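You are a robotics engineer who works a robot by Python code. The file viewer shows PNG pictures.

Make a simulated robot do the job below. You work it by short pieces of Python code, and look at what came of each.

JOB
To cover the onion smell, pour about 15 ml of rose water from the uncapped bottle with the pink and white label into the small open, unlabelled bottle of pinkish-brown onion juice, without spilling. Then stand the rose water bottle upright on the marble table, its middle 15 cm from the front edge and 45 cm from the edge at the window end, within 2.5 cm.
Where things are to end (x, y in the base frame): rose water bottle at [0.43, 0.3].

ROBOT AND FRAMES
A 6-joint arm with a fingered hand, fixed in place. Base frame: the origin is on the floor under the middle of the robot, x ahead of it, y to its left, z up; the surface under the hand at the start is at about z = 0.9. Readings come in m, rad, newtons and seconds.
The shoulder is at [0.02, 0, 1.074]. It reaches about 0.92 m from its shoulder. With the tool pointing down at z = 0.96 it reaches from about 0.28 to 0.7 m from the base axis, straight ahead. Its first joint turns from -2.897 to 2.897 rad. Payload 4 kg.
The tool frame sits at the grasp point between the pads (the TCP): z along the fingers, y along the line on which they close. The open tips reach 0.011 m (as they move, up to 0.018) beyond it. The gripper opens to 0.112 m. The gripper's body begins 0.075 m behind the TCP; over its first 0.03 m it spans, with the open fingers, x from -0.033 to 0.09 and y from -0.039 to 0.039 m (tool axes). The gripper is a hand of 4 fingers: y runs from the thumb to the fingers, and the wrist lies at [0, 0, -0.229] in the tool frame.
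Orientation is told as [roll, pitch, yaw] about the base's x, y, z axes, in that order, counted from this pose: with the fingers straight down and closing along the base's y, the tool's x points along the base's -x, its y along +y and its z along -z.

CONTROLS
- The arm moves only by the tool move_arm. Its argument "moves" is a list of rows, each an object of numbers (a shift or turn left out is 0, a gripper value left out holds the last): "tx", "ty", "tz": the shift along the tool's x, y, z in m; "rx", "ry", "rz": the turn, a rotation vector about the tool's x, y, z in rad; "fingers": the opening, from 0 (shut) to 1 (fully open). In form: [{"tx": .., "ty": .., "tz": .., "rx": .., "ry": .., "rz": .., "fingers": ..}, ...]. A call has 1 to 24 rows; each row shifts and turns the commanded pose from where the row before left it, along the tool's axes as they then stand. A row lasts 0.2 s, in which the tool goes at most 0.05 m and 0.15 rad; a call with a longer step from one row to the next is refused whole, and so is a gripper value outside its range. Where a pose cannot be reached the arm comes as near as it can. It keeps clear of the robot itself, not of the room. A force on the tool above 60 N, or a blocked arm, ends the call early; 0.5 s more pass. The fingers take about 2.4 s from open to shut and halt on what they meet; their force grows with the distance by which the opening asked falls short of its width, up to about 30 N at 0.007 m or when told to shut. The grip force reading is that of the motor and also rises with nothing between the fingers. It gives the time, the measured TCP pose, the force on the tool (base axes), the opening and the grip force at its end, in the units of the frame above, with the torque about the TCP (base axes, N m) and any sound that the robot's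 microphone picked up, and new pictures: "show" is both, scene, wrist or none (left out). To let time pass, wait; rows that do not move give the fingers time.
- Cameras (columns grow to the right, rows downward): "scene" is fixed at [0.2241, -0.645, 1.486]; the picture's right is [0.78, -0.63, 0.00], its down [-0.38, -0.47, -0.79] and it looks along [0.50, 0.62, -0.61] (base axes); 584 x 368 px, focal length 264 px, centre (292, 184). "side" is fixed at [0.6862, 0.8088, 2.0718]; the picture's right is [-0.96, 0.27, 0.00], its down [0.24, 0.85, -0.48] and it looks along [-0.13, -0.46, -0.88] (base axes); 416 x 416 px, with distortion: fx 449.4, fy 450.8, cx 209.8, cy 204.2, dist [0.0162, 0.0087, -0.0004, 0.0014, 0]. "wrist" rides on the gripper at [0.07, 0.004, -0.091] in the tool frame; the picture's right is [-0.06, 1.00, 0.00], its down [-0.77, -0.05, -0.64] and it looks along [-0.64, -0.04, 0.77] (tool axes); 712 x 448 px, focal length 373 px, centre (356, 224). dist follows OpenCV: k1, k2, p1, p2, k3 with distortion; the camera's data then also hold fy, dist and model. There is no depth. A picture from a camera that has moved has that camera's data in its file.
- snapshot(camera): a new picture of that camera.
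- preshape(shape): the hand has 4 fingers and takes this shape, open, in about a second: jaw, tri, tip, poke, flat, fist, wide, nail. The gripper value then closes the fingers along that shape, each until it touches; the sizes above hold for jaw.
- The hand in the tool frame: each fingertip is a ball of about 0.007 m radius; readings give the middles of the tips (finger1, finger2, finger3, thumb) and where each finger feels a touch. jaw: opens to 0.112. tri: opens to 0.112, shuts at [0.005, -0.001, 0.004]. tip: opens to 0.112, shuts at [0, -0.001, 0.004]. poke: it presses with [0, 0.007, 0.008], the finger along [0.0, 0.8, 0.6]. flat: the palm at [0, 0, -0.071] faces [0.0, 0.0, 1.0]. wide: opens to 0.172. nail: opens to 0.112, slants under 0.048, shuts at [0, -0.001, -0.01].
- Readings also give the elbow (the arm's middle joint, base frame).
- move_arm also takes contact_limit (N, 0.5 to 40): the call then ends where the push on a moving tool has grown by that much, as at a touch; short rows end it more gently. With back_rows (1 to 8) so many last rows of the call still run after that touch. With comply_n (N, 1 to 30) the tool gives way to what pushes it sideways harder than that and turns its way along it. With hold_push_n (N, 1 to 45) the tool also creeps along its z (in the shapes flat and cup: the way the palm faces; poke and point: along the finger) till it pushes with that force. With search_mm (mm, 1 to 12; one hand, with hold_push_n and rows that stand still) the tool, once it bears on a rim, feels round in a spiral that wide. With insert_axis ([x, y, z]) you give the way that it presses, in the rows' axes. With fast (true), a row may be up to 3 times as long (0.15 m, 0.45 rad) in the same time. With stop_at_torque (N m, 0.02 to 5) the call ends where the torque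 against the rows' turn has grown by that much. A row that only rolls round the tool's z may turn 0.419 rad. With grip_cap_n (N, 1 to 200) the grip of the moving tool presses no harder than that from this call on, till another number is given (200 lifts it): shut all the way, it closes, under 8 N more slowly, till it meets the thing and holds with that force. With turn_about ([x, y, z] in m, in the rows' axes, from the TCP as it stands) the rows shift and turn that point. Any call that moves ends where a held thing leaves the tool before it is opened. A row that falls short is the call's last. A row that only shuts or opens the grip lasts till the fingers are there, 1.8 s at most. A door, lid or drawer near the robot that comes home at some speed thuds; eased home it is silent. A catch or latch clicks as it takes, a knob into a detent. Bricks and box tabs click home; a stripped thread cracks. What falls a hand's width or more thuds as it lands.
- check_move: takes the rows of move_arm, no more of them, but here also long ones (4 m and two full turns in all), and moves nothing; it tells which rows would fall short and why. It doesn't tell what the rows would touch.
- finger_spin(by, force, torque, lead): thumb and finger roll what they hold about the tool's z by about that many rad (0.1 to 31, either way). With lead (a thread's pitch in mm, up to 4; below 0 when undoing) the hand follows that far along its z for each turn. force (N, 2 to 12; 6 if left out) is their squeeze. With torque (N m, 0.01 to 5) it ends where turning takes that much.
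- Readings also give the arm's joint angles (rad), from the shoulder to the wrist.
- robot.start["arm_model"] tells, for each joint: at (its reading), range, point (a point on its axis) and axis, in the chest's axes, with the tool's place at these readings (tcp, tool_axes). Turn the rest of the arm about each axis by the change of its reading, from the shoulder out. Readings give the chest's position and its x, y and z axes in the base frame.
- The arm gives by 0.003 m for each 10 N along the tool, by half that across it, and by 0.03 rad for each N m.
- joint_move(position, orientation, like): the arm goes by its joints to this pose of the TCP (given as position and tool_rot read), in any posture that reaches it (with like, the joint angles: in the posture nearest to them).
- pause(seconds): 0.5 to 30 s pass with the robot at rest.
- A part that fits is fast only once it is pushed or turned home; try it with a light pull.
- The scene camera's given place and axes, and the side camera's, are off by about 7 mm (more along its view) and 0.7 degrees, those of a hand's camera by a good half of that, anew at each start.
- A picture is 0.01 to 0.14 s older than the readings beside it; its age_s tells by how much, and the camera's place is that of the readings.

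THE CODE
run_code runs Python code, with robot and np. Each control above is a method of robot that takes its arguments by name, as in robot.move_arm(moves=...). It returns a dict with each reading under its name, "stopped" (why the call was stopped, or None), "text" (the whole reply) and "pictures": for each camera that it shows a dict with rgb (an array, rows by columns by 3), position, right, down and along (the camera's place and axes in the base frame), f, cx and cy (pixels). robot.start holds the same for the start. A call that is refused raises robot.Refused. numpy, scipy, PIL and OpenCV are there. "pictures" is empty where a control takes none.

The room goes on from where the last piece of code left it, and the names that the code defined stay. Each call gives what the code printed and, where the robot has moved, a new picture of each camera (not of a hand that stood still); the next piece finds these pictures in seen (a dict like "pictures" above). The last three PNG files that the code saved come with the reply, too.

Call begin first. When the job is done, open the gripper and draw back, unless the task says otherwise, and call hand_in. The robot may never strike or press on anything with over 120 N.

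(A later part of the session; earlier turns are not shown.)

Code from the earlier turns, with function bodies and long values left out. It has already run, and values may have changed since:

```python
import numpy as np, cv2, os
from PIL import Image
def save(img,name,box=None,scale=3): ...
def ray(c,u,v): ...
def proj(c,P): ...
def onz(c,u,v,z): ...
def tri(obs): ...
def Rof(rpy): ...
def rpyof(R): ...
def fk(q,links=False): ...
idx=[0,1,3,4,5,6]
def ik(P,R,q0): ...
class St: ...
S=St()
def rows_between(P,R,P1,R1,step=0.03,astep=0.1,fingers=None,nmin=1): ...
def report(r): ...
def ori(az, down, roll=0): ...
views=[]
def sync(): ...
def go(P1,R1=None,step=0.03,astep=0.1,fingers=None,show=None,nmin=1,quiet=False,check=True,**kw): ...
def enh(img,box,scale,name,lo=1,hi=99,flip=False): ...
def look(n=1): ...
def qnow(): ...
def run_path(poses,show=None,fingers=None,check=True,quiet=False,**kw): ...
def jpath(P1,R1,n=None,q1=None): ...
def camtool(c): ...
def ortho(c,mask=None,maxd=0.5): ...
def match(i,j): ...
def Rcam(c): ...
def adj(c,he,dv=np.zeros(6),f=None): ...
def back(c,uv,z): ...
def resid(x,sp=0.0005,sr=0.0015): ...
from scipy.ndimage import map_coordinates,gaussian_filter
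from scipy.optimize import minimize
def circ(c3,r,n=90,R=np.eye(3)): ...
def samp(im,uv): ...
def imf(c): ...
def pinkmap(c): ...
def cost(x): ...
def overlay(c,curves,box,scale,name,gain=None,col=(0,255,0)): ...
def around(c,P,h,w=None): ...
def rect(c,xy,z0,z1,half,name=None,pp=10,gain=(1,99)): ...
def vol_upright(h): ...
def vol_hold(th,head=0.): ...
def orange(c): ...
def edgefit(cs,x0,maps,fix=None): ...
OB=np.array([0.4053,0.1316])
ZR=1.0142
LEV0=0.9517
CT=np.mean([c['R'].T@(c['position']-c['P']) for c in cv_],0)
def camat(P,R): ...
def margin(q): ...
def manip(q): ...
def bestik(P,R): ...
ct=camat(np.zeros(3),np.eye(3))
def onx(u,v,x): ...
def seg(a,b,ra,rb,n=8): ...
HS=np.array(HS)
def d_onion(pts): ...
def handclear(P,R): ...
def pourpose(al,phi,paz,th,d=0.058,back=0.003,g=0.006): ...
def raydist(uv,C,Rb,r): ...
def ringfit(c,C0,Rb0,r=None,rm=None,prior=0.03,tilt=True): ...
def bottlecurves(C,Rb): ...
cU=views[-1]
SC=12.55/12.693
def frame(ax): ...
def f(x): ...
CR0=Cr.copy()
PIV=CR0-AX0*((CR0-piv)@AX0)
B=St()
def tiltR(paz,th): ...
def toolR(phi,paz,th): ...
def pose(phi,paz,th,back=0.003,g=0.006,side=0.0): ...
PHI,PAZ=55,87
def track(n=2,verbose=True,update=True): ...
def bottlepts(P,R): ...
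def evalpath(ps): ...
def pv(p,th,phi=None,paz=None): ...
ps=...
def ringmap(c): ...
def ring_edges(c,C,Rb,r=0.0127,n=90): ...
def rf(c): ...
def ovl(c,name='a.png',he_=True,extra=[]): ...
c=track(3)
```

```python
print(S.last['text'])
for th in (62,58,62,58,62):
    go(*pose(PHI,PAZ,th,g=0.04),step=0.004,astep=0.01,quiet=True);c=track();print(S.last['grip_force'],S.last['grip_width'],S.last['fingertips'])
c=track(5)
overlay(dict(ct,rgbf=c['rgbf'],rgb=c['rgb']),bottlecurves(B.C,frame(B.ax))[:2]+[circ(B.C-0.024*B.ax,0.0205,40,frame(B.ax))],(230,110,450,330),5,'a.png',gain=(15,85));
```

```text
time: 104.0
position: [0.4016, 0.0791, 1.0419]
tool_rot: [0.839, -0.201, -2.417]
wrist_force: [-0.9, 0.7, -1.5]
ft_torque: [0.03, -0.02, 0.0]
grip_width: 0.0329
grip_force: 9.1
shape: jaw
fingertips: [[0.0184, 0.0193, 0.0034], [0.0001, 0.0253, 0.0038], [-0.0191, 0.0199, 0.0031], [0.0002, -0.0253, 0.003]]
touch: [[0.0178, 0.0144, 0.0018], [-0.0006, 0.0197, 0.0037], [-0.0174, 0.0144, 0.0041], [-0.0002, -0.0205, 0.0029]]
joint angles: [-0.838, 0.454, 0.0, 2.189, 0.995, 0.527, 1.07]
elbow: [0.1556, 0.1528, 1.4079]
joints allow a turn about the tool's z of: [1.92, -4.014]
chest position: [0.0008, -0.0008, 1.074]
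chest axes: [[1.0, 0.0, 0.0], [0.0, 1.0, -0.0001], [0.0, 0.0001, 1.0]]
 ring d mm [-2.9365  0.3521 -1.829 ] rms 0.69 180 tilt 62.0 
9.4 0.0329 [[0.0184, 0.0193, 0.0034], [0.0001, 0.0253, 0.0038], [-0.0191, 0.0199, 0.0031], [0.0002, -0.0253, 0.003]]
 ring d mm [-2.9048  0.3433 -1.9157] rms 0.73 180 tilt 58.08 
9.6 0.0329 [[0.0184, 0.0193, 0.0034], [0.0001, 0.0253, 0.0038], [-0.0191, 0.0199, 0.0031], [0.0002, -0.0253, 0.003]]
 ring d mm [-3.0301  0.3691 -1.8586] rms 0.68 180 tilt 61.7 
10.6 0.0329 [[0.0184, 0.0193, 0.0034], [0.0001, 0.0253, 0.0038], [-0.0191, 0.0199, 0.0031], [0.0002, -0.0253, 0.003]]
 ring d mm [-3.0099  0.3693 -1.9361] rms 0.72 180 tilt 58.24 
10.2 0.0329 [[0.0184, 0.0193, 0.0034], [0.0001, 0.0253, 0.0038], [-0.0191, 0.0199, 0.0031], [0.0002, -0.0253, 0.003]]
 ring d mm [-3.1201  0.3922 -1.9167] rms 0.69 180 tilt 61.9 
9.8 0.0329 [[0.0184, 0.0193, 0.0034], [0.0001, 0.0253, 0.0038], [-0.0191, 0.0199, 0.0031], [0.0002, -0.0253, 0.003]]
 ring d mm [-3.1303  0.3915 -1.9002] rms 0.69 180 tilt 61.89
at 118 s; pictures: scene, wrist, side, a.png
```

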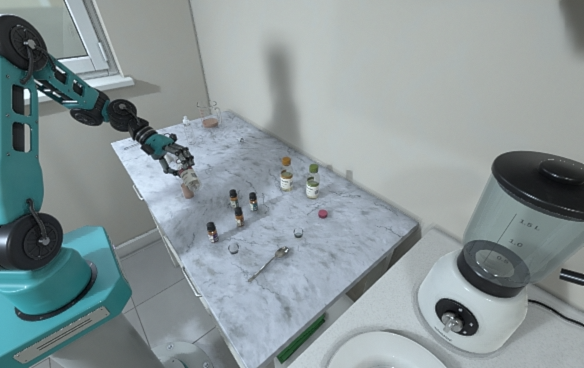

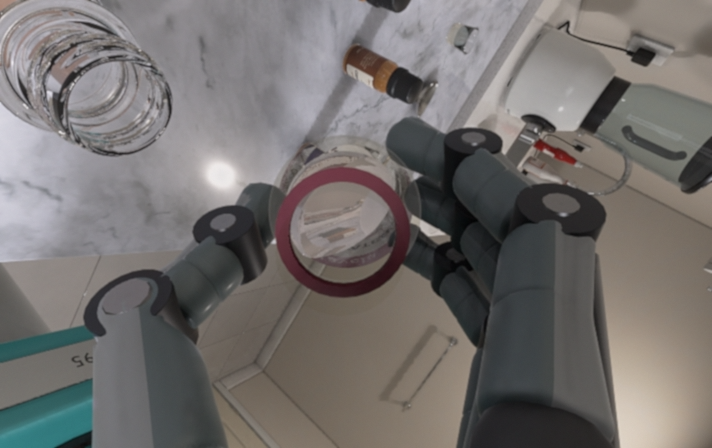

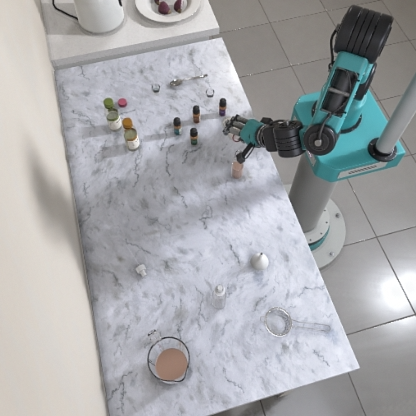

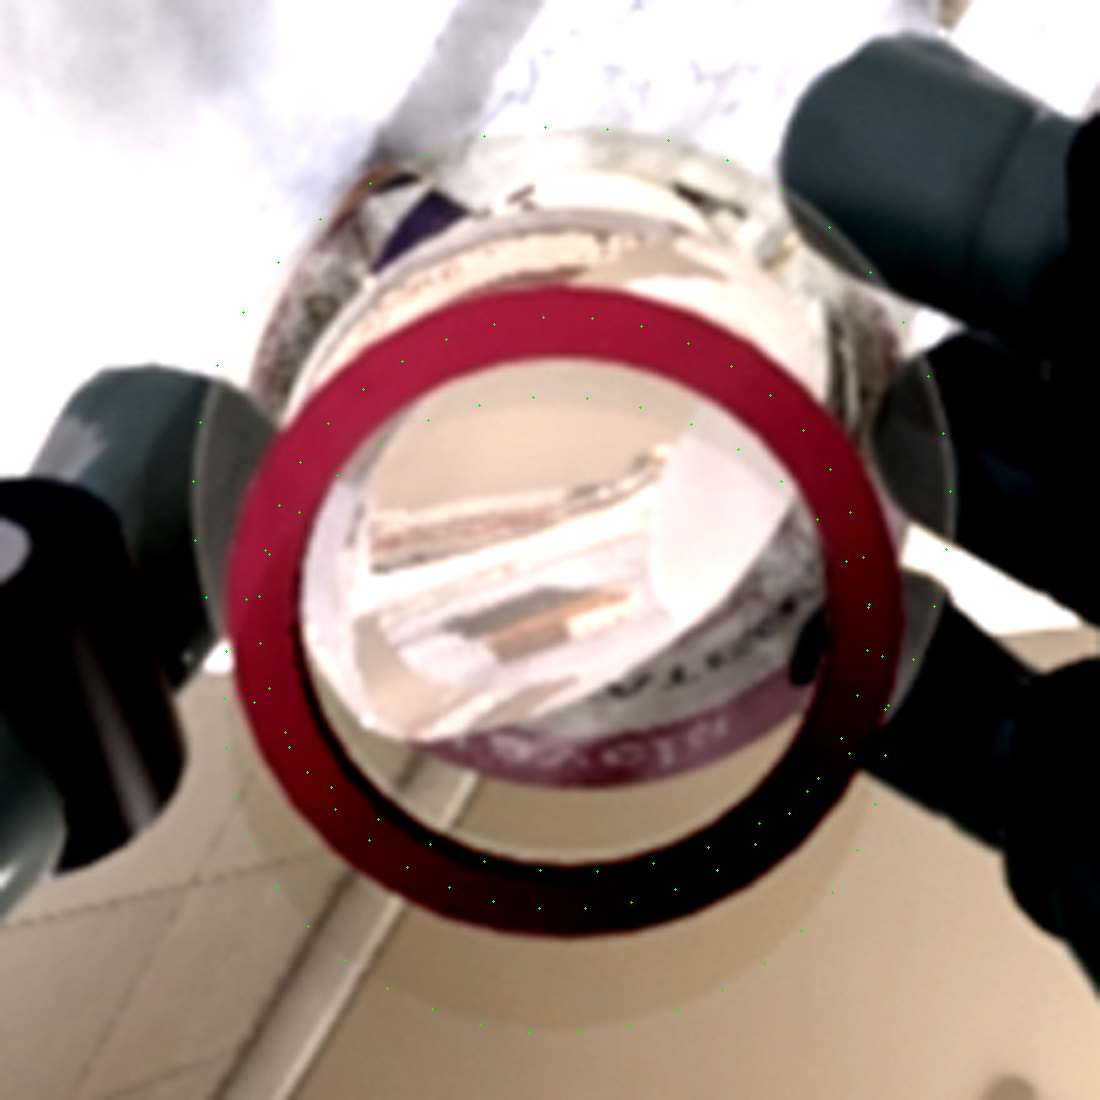

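```python
def lipstate(P,R):
    ax=R@B.ax;e=np.r_[ax[:2],0];e/=np.linalg.norm(e);th=np.degrees(np.arccos(ax[2]));T,_=tiltR(np.degrees(np.arctan2(e[1],e[0])),th)
    lip=P+R@(B.C+0.0145*B.ax)+T@(0.0113*e);d=lip-np.r_[OB,ZR]
    return dict(th=round(th,2),along=round(1000*d@e,1),side=round(1000*d@np.cross([0,0,1],e),1),gap=round(1000*d[2],1),bclear=round(1000*d_onion(bottlepts(P,R)).min(),1),hclear=round(1000*handclear(P,R),1))
def st(): 
    d=lipstate(np.array(S.last['position']),Rof(S.last['tool_rot']));print({k:float(v) for k,v in d.items()});return d
evalpath([pose(PHI,PAZ,64,g=0.025),pose(PHI,PAZ,66,g=0.012),pose(PHI,PAZ,70,g=0.007),pose(PHI,PAZ,74),pose(PHI,PAZ,80),pose(PHI,PAZ,84)])
go(*pose(PHI,PAZ,64,g=0.025),step=0.003,astep=0.01);c=track();st()
go(*pose(PHI,PAZ,66,g=0.012),step=0.002,astep=0.01);c=track(4);st()
ovl(c);
```

```text
[0.402 0.078 1.028] tilt 64.0 q [-0.86  0.55  2.16  1.06  0.55  1.07] e 0.0 m 0.4 man 0.41 hand-onion 16 bottle-onion 16.4 low 0.977
[0.402 0.078 1.017] tilt 66.0 q [-0.87  0.59  2.16  1.08  0.54  1.09] e 0.0 m 0.39 man 0.41 hand-onion 14 bottle-onion 5.1 low 0.968
[0.402 0.078 1.015] tilt 70.0 q [-0.89  0.64  2.15  1.13  0.55  1.07] e 0.0 m 0.33 man 0.4 hand-onion 15 bottle-onion 3.1 low 0.97
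[0.402 0.077 1.018] tilt 74.0 q [-0.9   0.68  2.13  1.2   0.57  1.03] e 0.0 m 0.27 man 0.39 hand-onion 15 bottle-onion 3.4 low 0.977
[0.402 0.077 1.023] tilt 80.0 q [-0.92  0.75  2.1   1.29  0.59  0.97] e 0.0 m 0.17 man 0.38 hand-onion 17 bottle-onion 4.6 low 0.989
[0.402 0.078 1.027] tilt 84.0 q [-0.93  0.79  2.08  1.35  0.6   0.93] e 0.0 m 0.11 man 0.37 hand-onion 18 bottle-onion 5.2 low 0.99
t 118.9 pos [0.4032 0.078  1.0296] err mm [ 1.5379 -0.4262  1.6905] rot err [ 0.0012 -0.0021  0.0008] F [0.9, -0.7, -0.8] w 0.0329 gf 10.0 stop None q [-0.857, 0.543, 0.0, 2.157, 1.065, 0.553, 1.063]
 ring d mm [-3.2261  0.3933 -1.846 ] rms 0.65 180 tilt 63.87 
{'th': 63.87, 'along': -3.5, 'side': -1.4, 'gap': 26.8, 'bclear': 18.2, 'hclear': 15.6}
t 121.0 pos [0.4027 0.0786 1.0188] err mm [1.0489 0.45   2.0932] rot err [-0.0043 -0.0005 -0.0003] F [0.9, 0.6, -1.3] w 0.0329 gf 9.9 stop None q [-0.867, 0.595, 0.0, 2.155, 1.084, 0.546, 1.08]
 ring d mm [-3.2448  0.3932 -1.8972] rms 0.64 180 tilt 66.21 
{'th': 66.21, 'along': -2.4, 'side': -1.0, 'gap': 13.9, 'bclear': 6.6, 'hclear': 13.7}
at 122 s; pictures: scene, wrist, side, a.png
```

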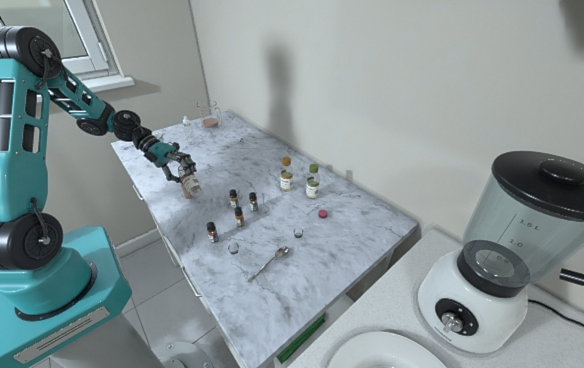

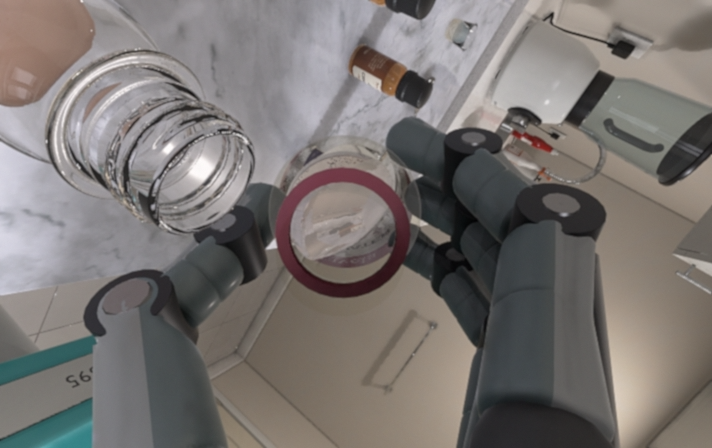

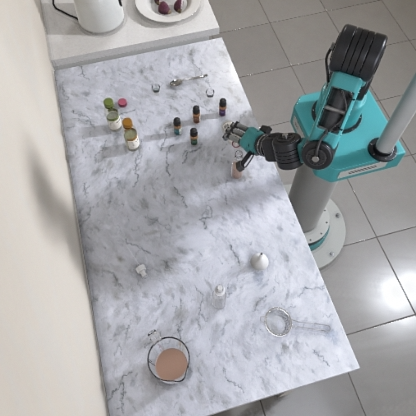

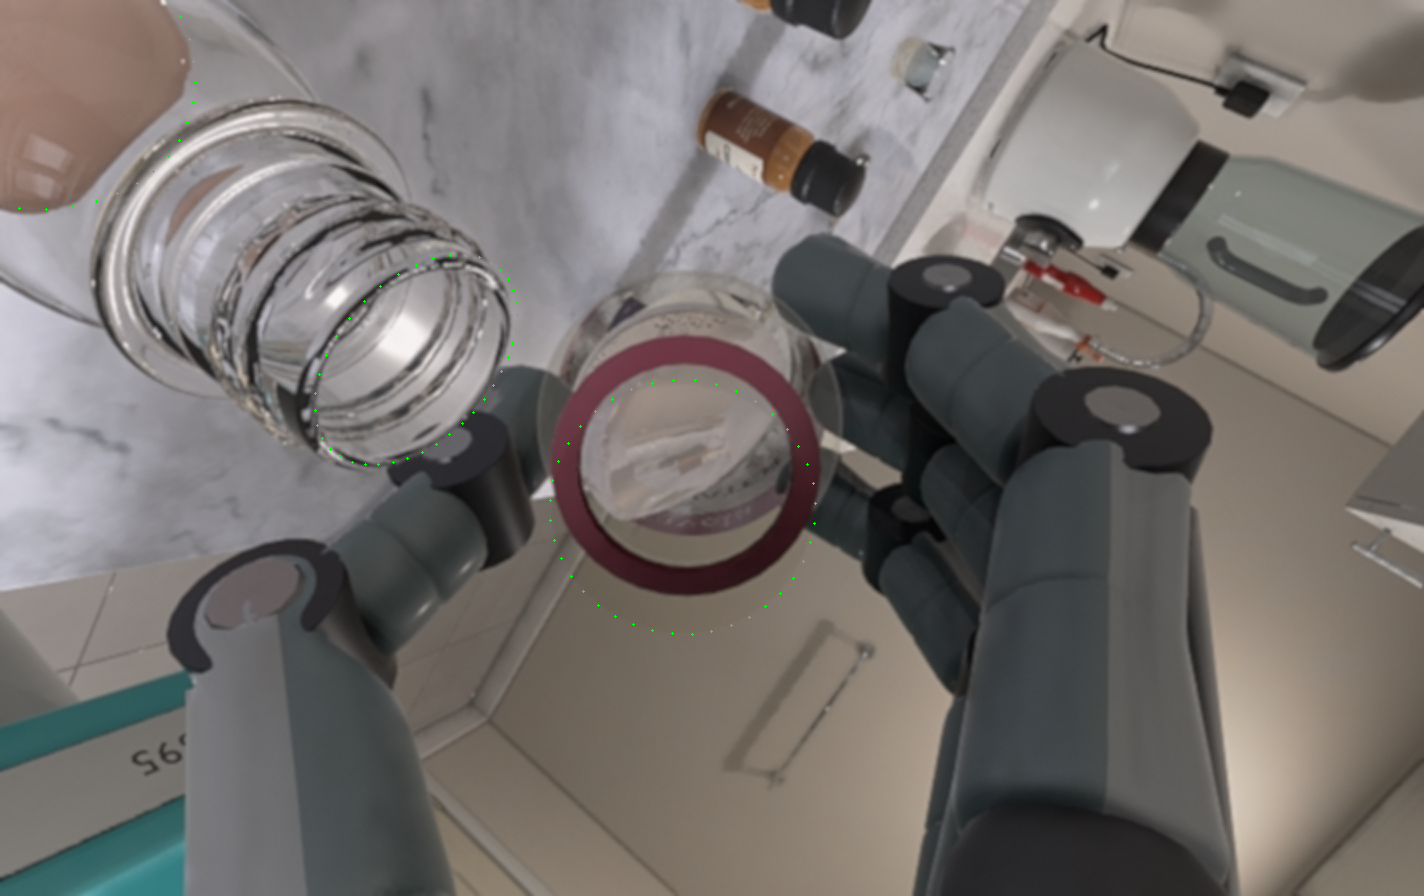

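```python
OFF=np.array([-0.001,0,-0.0018])
AREA=np.pi*16.46**2/1000 # ml per mm
def pgo(th,g=0.006,back=0.003,astep=0.006,step=0.0015,**kw):
    P,R=pose(PHI,PAZ,th,back=back,g=g);return go(P+OFF,R,step=step,astep=astep,quiet=True,**kw)
def levels(): return [circ([*OB,LEV0+v/AREA/1000],0.01646,120) for v in (0,5,10,15)]
def show(c,name='a.png',box=(0,0,420,330),scale=3):
    cc=dict(camat(c['P'],c['R']),rgbf=c['rgbf'],rgb=c['rgb'])
    F=frame(c['Bax']);L=c['P']+circ(c['BC']+0.0145*c['Bax'],0.0113,40,F)@c['R'].T
    return overlay(cc,[circ([*OB,ZR],0.0103,40),L]+levels(),box,scale,name)
pgo(69,g=0.009);c=track();st()
pgo(71,g=0.007);c=track(3);st();print(S.last['wrist_force'])
show(c);
```

```text
ring d mm [-3.2772  0.4092 -1.9193] rms 0.66 180 tilt 69.1 
{'th': 69.1, 'along': -2.3, 'side': -0.5, 'gap': 8.2, 'bclear': 2.9, 'hclear': 13.3}
 ring d mm [-3.2687  0.4043 -1.9608] rms 0.68 180 tilt 71.07 
{'th': 71.07, 'along': -2.1, 'side': -1.1, 'gap': 6.6, 'bclear': 2.4, 'hclear': 13.4}
[-0.2, -0.2, -1.1]
at 127 s; pictures: scene, wrist, side, a.png
```

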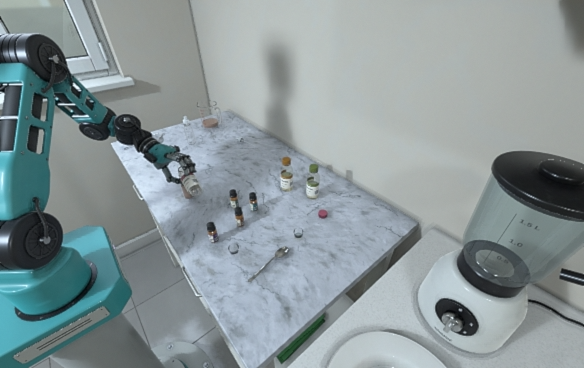

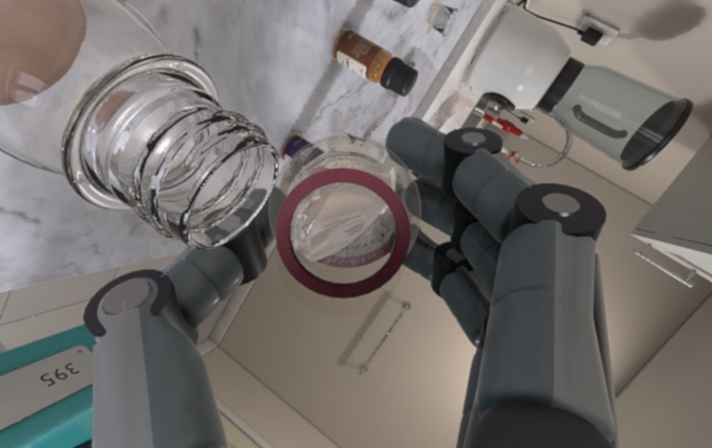

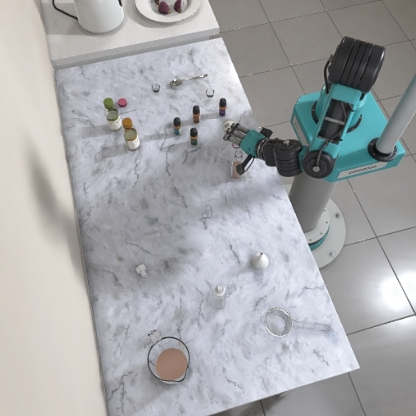

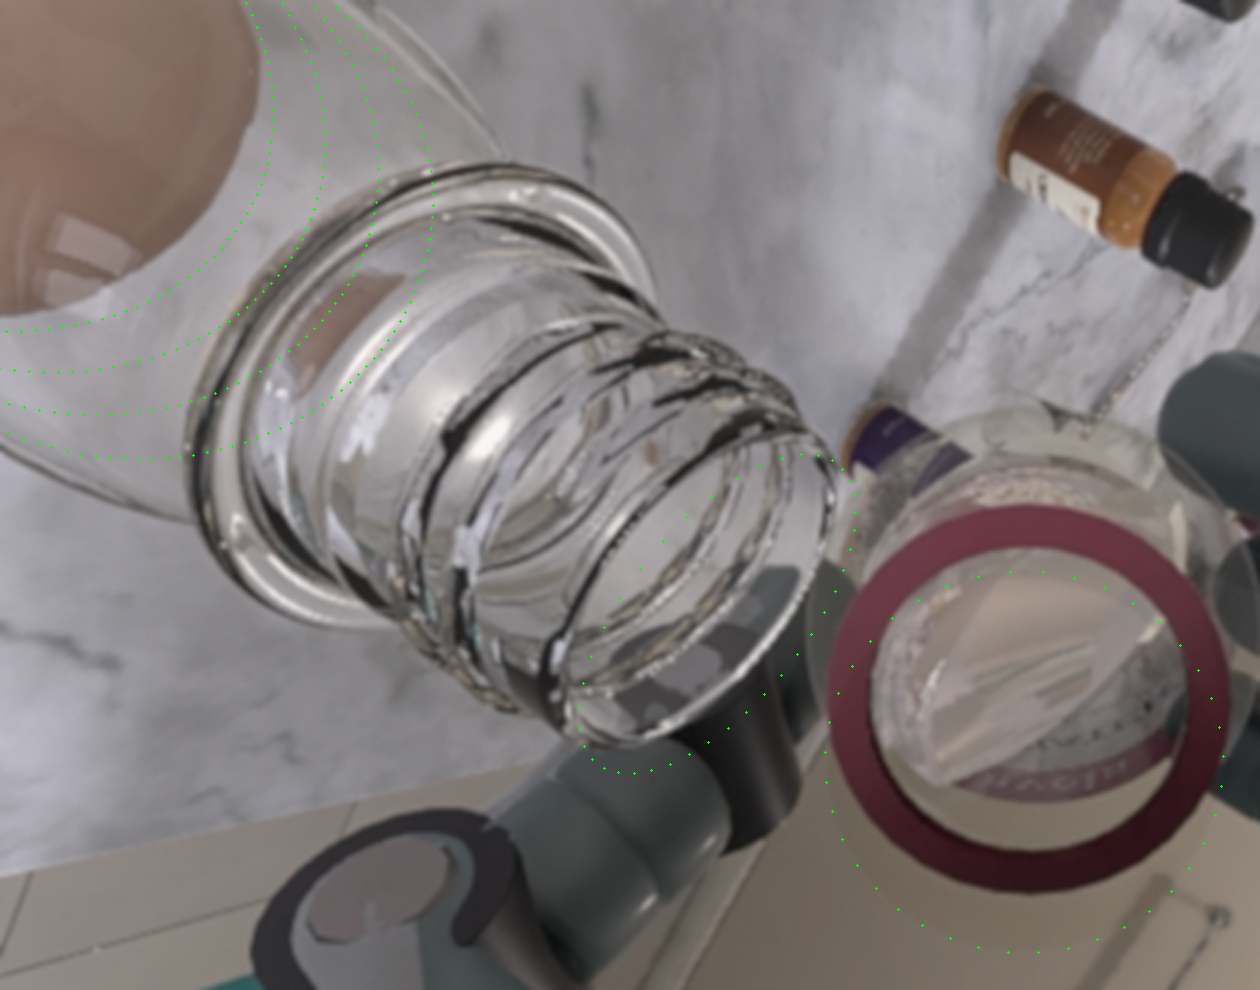

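```python
def ridge(c):
    g=imf(c).mean(2);d=gaussian_filter(g,0.7)-cv2.medianBlur(g.astype(np.uint8),13).astype(float)
    return gaussian_filter(np.minimum(np.abs(d),25),0.8)
def rimfit(c,r=0.0102):
    m=ridge(c);cc=camat(c['P'],c['R']);cir=circ([*OB,ZR-0.0003],r,160)
    M=Rcam(cc);best=[]
    def cost(x): return -samp(m,proj(cc,cir-x/1000)).mean()+0.05*(x**2).sum()
    for a in np.arange(-2.5,2.6,0.25):
        for b in np.arange(-2.5,2.6,0.25):
            x=M@np.array([a,b,0]);best.append((cost(x),x))
    best.sort(key=lambda t:t[0]);x=best[0][1]
    so=minimize(cost,x,method='Nelder-Mead',options=dict(initial_simplex=np.vstack([x,x+0.3*np.eye(3)]),xatol=0.01))
    c['Pf']=c['P']+so.x/1000
    return so.x,-so.fun
def lst(c):
    d=lipstate(c['Pf'],c['R']);print('  by picture',{k:float(v) for k,v in d.items()});return d
def show(c,name='a.png',box=(0,0,420,330),scale=3):
    P=c.get('Pf',c['P']);cc=dict(camat(P,c['R']),rgbf=c['rgbf'],rgb=c['rgb'])
    F=frame(c['Bax']);L=P+circ(c['BC']+0.0145*c['Bax'],0.0113,40,F)@c['R'].T
    return overlay(cc,[circ([*OB,ZR-0.0003],0.0102,40),L]+levels(),box,scale,name)
for c in views[-5:]:
    x,sc_=rimfit(c);print(x,round(sc_,1),'vs command',(c['Pf']-c['Pc'])*1000);lst(c)
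show(c);
```

```text
[ 0.0301 -0.73   -0.556 ] 19.8 vs command [ 1.2547 -0.0995  2.5192]
  by picture {'th': 61.75, 'along': -3.2, 'side': -1.0, 'gap': 42.7, 'bclear': 27.0, 'hclear': 20.9}
[0.2284 0.842  1.9188] 20.4 vs command [1.7664 0.4158 3.6093]
  by picture {'th': 63.78, 'along': -2.6, 'side': -1.5, 'gap': 28.8, 'bclear': 19.0, 'hclear': 15.4}
[1.0468 0.9478 1.3556] 17.4 vs command [2.0957 1.3978 3.4488]
  by picture {'th': 66.16, 'along': -1.4, 'side': -1.9, 'gap': 15.3, 'bclear': 7.5, 'hclear': 12.9}
[0.0978 0.8378 2.2358] 19.2 vs command [1.8682 1.4476 3.2839]
  by picture {'th': 69.09, 'along': -1.5, 'side': -0.5, 'gap': 10.4, 'bclear': 3.7, 'hclear': 13.3}
[-0.3677  0.3528  1.9484] 19.0 vs command [1.8119 1.1737 3.4156]
  by picture {'th': 71.07, 'along': -1.7, 'side': -0.7, 'gap': 8.6, 'bclear': 3.0, 'hclear': 13.9}
at 127 s; pictures: a.png
```

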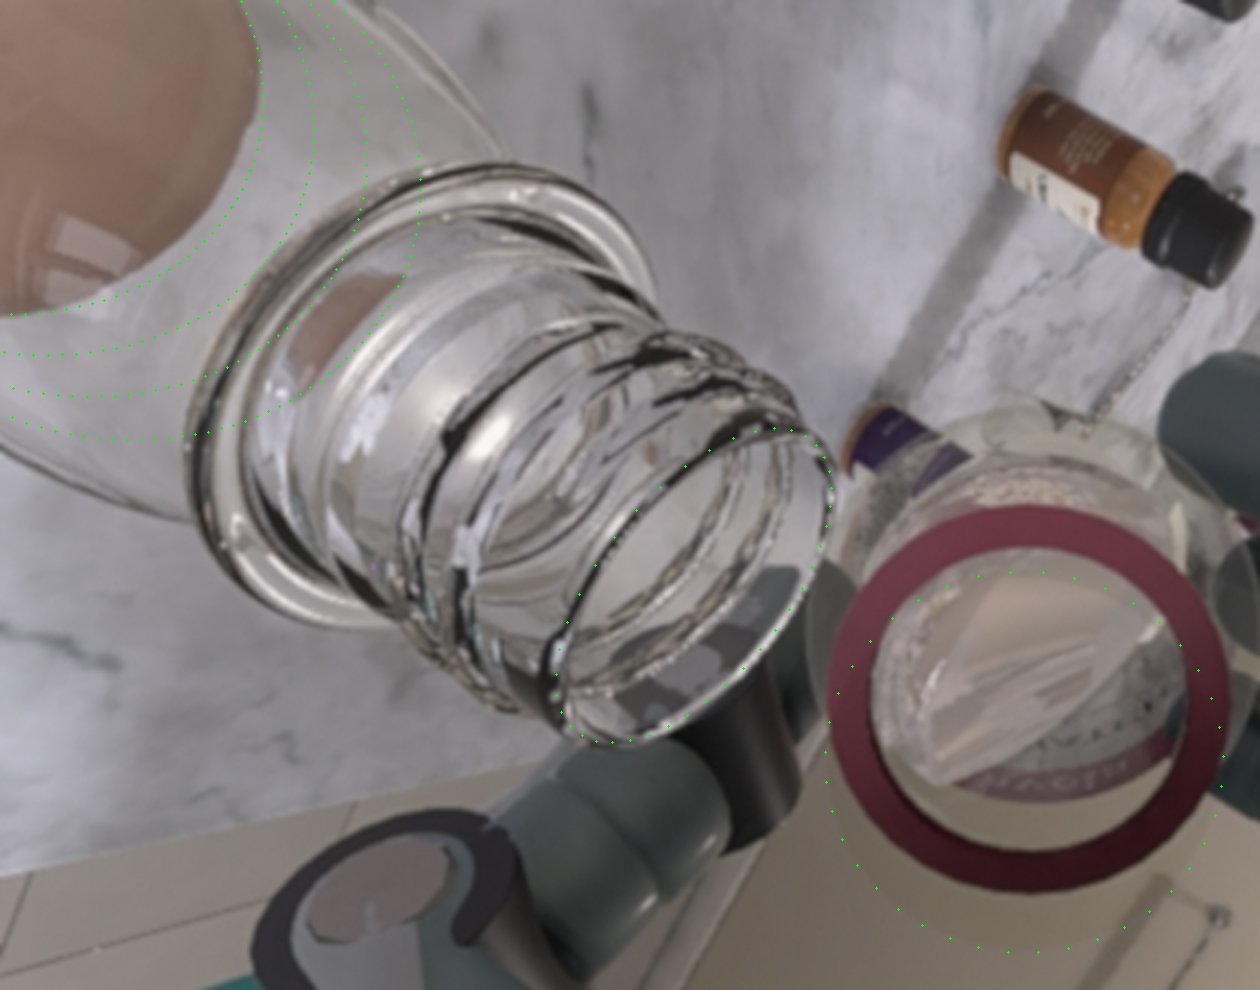

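```python
OFF=-np.array([0.0018,0.0012,0.0034])
def level(c,verbose=False):
    cc=camat(c['Pf'],c['R']);m=orange(c);res=[]
    zs=np.arange(0.945,0.982,0.0001);o=cc['position']
    d0=OB-o[:2];a0=np.arctan2(d0[1],d0[0])
    for da in list(range(-80,-39,5))+list(range(40,81,5)):
        a=a0+np.radians(da);pts=np.c_[np.full(len(zs),OB[0]+0.01646*np.cos(a)),np.full(len(zs),OB[1]+0.01646*np.sin(a)),zs]
        uv=proj(cc,pts);ok=(uv[:,0]>1)&(uv[:,1]>1);v=samp(m,uv)
        # distance of the sight line from the axis at collar height
        q=o+(pts-o)*((0.993-o[2])/(pts[:,2:]-o[2]));ok&=np.linalg.norm(q[:,:2]-OB,axis=1)>0.0158
        if ok.sum()<30: continue
        z,v=zs[ok],v[ok]
        top=np.percentile(v,90)
        if top<0.12 or v[:5].mean()<0.5*top or v[-5:].mean()>0.4*top: continue
        k=np.argmax(v<0.45*top);res.append((da,(z[k]-LEV0)*1000*AREA))
    if verbose: print([(a,round(float(b),1)) for a,b in res])
    return float(np.median([b for a,b in res])) if res else None
def obs(n=2,v=False):
    c=track(n);x,s_=rimfit(c);lst(c);c['ml']=level(c,v);print('  t',S.last['time'],'ml',c['ml'],'rim score',round(s_,1),'vs command',(c['Pf']-c['Pc'])*1000,'F',S.last['wrist_force']);return c
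for c in views[-3:]: print(level(c,True))
pgo(73,g=0.006,back=0.0025);c=obs()
pgo(74,g=0.0055,back=0.0025,astep=0.004);r=robot.pause(seconds=1);S.last=r;c=obs(3,True)
show(c);
```

```text
[(-60, -0.0), (-55, -0.2), (-50, -0.3), (-45, -1.0), (-40, -1.4), (40, -1.6), (45, -1.0), (50, -0.2), (55, 0.1), (60, 0.4), (65, 0.2), (70, -0.2)]
-0.1702313448377084
[(-55, -1.0), (-50, -1.2), (-45, -1.3), (-40, -1.4), (40, -1.0), (45, -0.3), (50, 0.1), (55, 0.4), (60, 0.9), (65, 0.9)]
-0.6809253793488492
[(-50, -0.2), (-45, -0.5), (-40, -1.0), (40, -0.5), (45, -0.3), (50, 0.1), (55, 0.3), (60, 0.2)]
-0.21278918104697014
 ring d mm [-3.3155  0.4011 -1.9089] rms 0.66 180 tilt 72.99 
  by picture {'th': 72.99, 'along': -2.6, 'side': -0.3, 'gap': 6.7, 'bclear': 3.2, 'hclear': 14.5}
  t 128.1 ml -0.34046268967475535 rim score 18.8 vs command [2.3779 1.1346 4.0885] F [-0.3, -0.4, -1.6]
 ring d mm [-3.3543  0.3939 -1.8901] rms 0.65 180 tilt 74.01 
  by picture {'th': 74.01, 'along': -2.4, 'side': -0.4, 'gap': 6.0, 'bclear': 3.0, 'hclear': 14.6}
[(-40, -0.9), (40, -0.5), (45, -0.1), (50, 0.3), (55, 0.3)]
  t 131.2 ml -0.08511567241918494 rim score 18.9 vs command [2.4253 1.2865 3.9185] F [-0.1, -0.4, -0.9]
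at 131 s; pictures: scene, wrist, side, a.png
```

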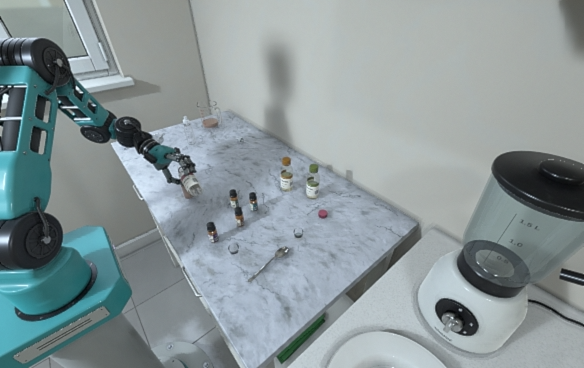

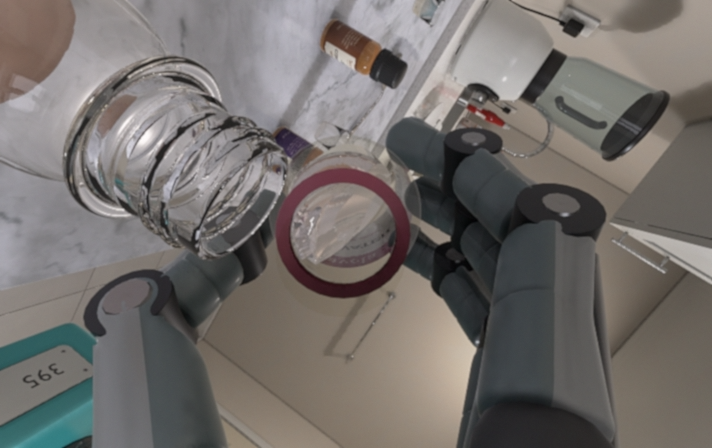

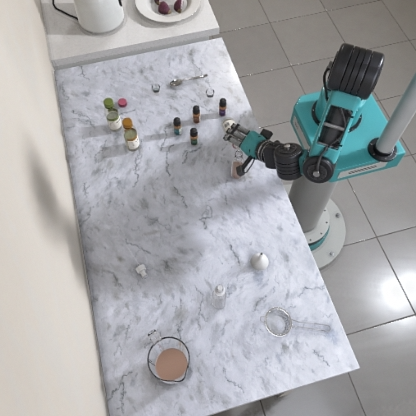

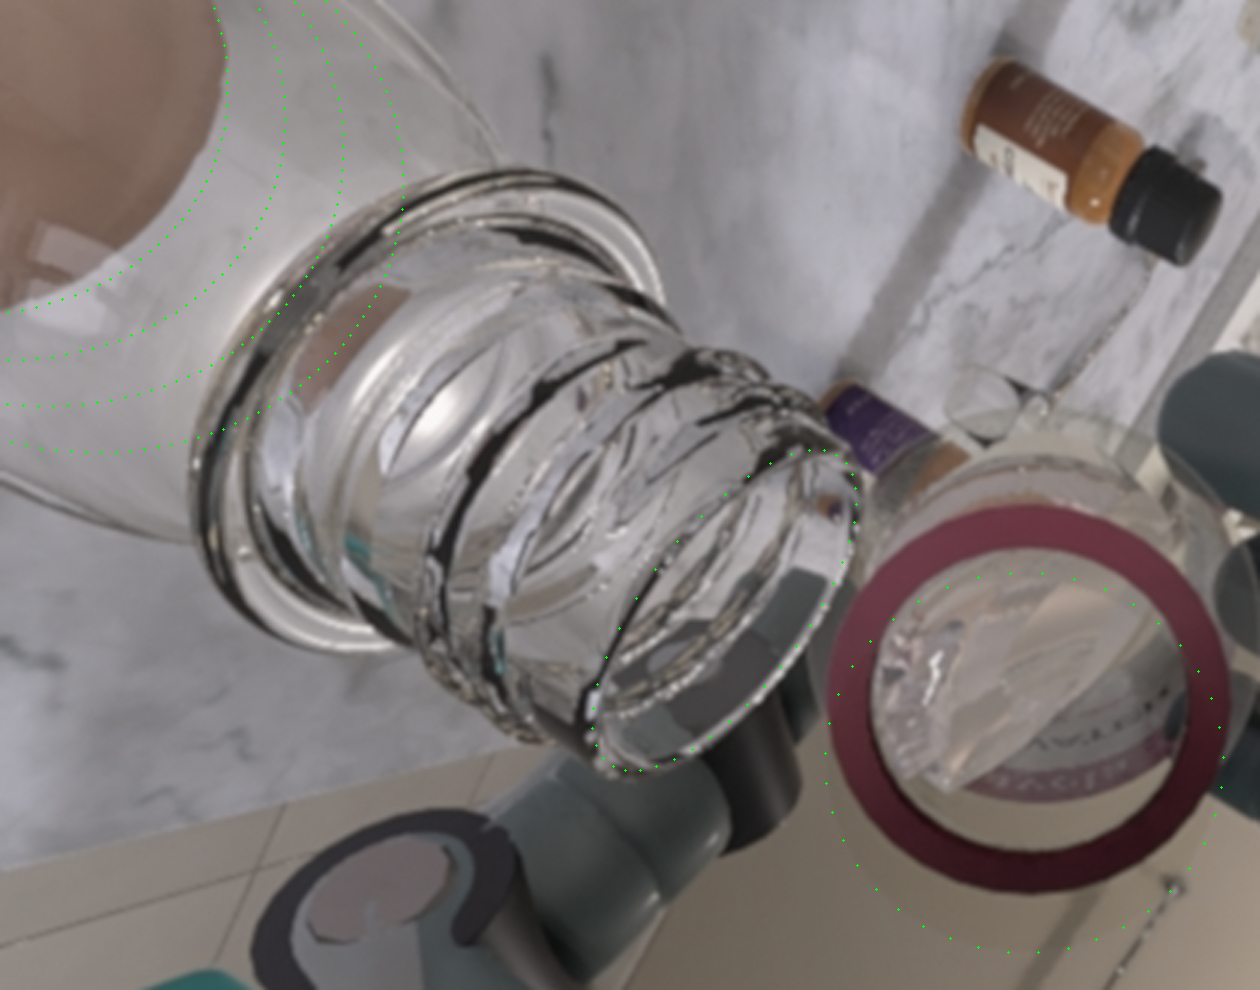

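```python
OFF=-np.array([0.0023,0.0012,0.0039])
TH=74
for i in range(4):
    TH+=0.6
    pgo(TH,g=0.0055,back=0.0025,astep=0.004);r=robot.pause(seconds=1);S.last=r;c=obs(1,True)
    if c['ml'] is None or c['ml']>0.8: break
show(c);print(TH)
```

```text
ring d mm [-3.2688  0.3961 -2.0335] rms 0.88 168 tilt 74.58 
  by picture {'th': 74.58, 'along': -1.8, 'side': 0.3, 'gap': 5.4, 'bclear': 2.2, 'hclear': 14.9}
[(-40, -0.9), (40, -0.7), (45, -0.3), (50, -0.0)]
  t 133.3 ml -0.46813619830254055 rim score 18.7 vs command [2.2442 1.706  3.7379] F [0.5, -0.3, -0.2]
 ring d mm [-3.1662  0.3881 -2.1857] rms 0.95 166 tilt 75.24 
  by picture {'th': 75.24, 'along': -1.6, 'side': 0.2, 'gap': 4.7, 'bclear': 1.8, 'hclear': 14.9}
[(-40, -0.9), (40, -0.8), (45, -0.3), (50, -0.2)]
  t 135.7 ml -0.5106940345118023 rim score 18.3 vs command [2.3454 1.9592 3.1042] F [-0.1, -1.1, -0.6]
 ring d mm [-3.1578  0.3826 -2.1925] rms 0.84 160 tilt 76.03 
  by picture {'th': 76.03, 'along': -1.6, 'side': 0.2, 'gap': 4.8, 'bclear': 2.0, 'hclear': 15.0}
[(40, -0.5), (45, -0.1), (50, -0.1)]
  t 138.1 ml -0.08511567241918494 rim score 18.0 vs command [2.3002 2.0837 3.432 ] F [0.1, -0.6, -1.0]
 ring d mm [-3.4656  0.4049 -1.8   ] rms 0.69 148 tilt 76.05 
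  by picture {'th': 76.05, 'along': -3.5, 'side': 1.1, 'gap': 4.7, 'bclear': 2.9, 'hclear': 16.5}
[(40, 0.3), (45, 0.9)]
  t 140.2 ml 0.5532518707197411 rim score 15.4 vs command [1.4487 0.7352 2.8553] F [0.8, 0.0, -1.1]
76.39999999999998
at 141 s; pictures: scene, wrist, side, a.png
```

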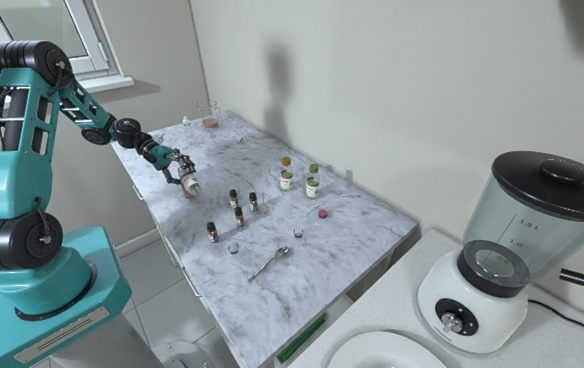

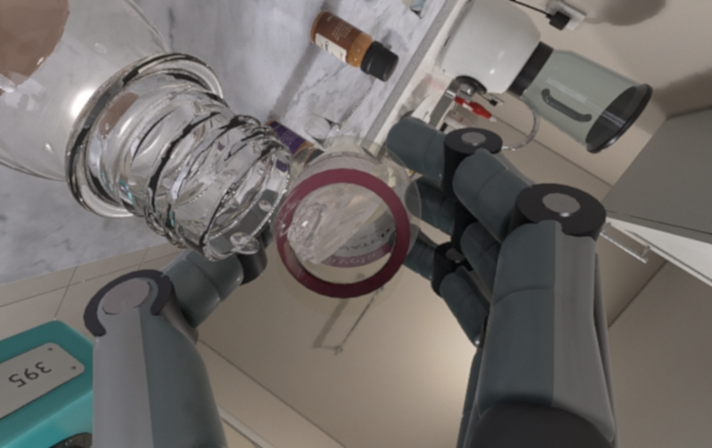

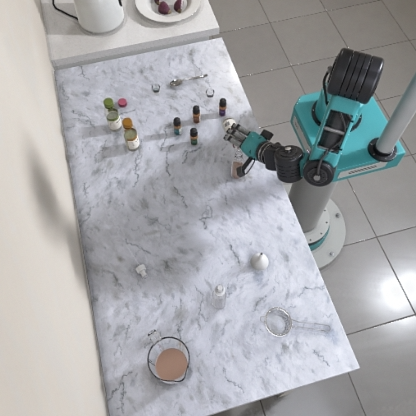

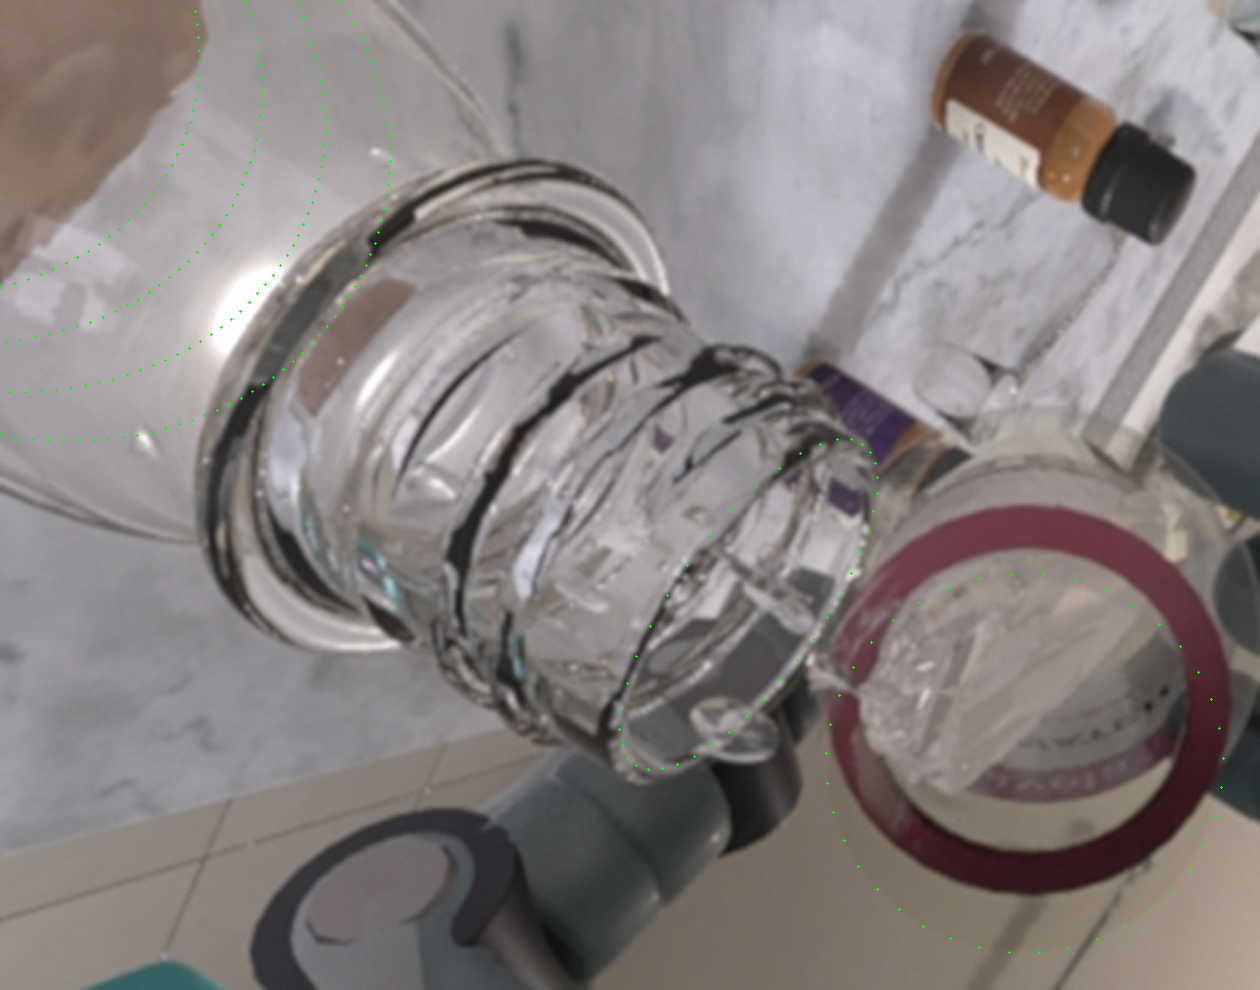

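```python
ims=[overlay(dict(ct,rgb=c['rgb']),[],(170,120,370,320),4,None,gain=(1,99)),overlay(dict(ct,rgb=seen['wrist']['rgb']),[],(170,120,370,320),4,None,gain=(1,99))]
c=obs(1,True);ims.append(overlay(dict(ct,rgb=c['rgb']),[],(170,120,370,320),4,None,gain=(1,99)))
r=robot.pause(seconds=1);S.last=r
c=obs(1,True);ims.append(overlay(dict(ct,rgb=c['rgb']),[],(170,120,370,320),4,None,gain=(1,99)))
Image.fromarray(np.vstack([np.hstack(ims[:2]),np.hstack(ims[2:])])).save('b.png');show(c);print(r['text'])
```

```text
ring d mm [-3.3977  0.4036 -1.9089] rms 0.82 158 tilt 76.07 
  by picture {'th': 76.07, 'along': -2.5, 'side': 0.2, 'gap': 5.1, 'bclear': 3.0, 'hclear': 15.4}
[(40, 0.9), (45, 1.3), (50, 1.8), (55, 2.3)]
  t 140.2 ml 1.532082103532761 rim score 17.0 vs command [2.3292 1.5163 3.2837] F [0.8, 0.0, -1.1]
 ring d mm [-3.3736  0.3997 -1.9519] rms 0.79 162 tilt 76.07 
  by picture {'th': 76.07, 'along': -2.1, 'side': -0.2, 'gap': 5.2, 'bclear': 2.7, 'hclear': 14.9}
[(40, 1.8), (45, -0.3), (50, 0.8), (55, 2.7)]
  t 147.2 ml 1.2767350862771905 rim score 15.5 vs command [2.7754 1.8612 3.4038] F [0.2, 0.5, -1.1]
time: 147.2
position: [0.4006, 0.0759, 1.0181]
tool_rot: [1.076, -0.415, -2.517]
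wrist_force: [0.2, 0.5, -1.1]
mean force: [-0.18, -0.04, -1.0]
ft_torque: [0.0, 0.0, -0.01]
grip_width: 0.0329
grip_force: 10.4
shape: jaw
fingertips: [[0.0184, 0.0193, 0.0034], [0.0001, 0.0253, 0.0038], [-0.0191, 0.0199, 0.0031], [0.0002, -0.0253, 0.003]]
touch: [[0.0167, 0.0145, 0.0018], [0.0007, 0.0206, 0.0037], [-0.0171, 0.0151, 0.0053], [0.0001, -0.0206, 0.0034]]
joint angles: [-0.911, 0.71, 0.0, 2.124, 1.227, 0.576, 1.014]
elbow: [0.1915, 0.2238, 1.3455]
chest position: [0.0008, -0.0009, 1.074]
chest axes: [[1.0, 0.0, 0.0], [0.0, 1.0, 0.0], [0.0, 0.0, 1.0]]
at 148 s; pictures: scene, wrist, side, b.png, a.png
```

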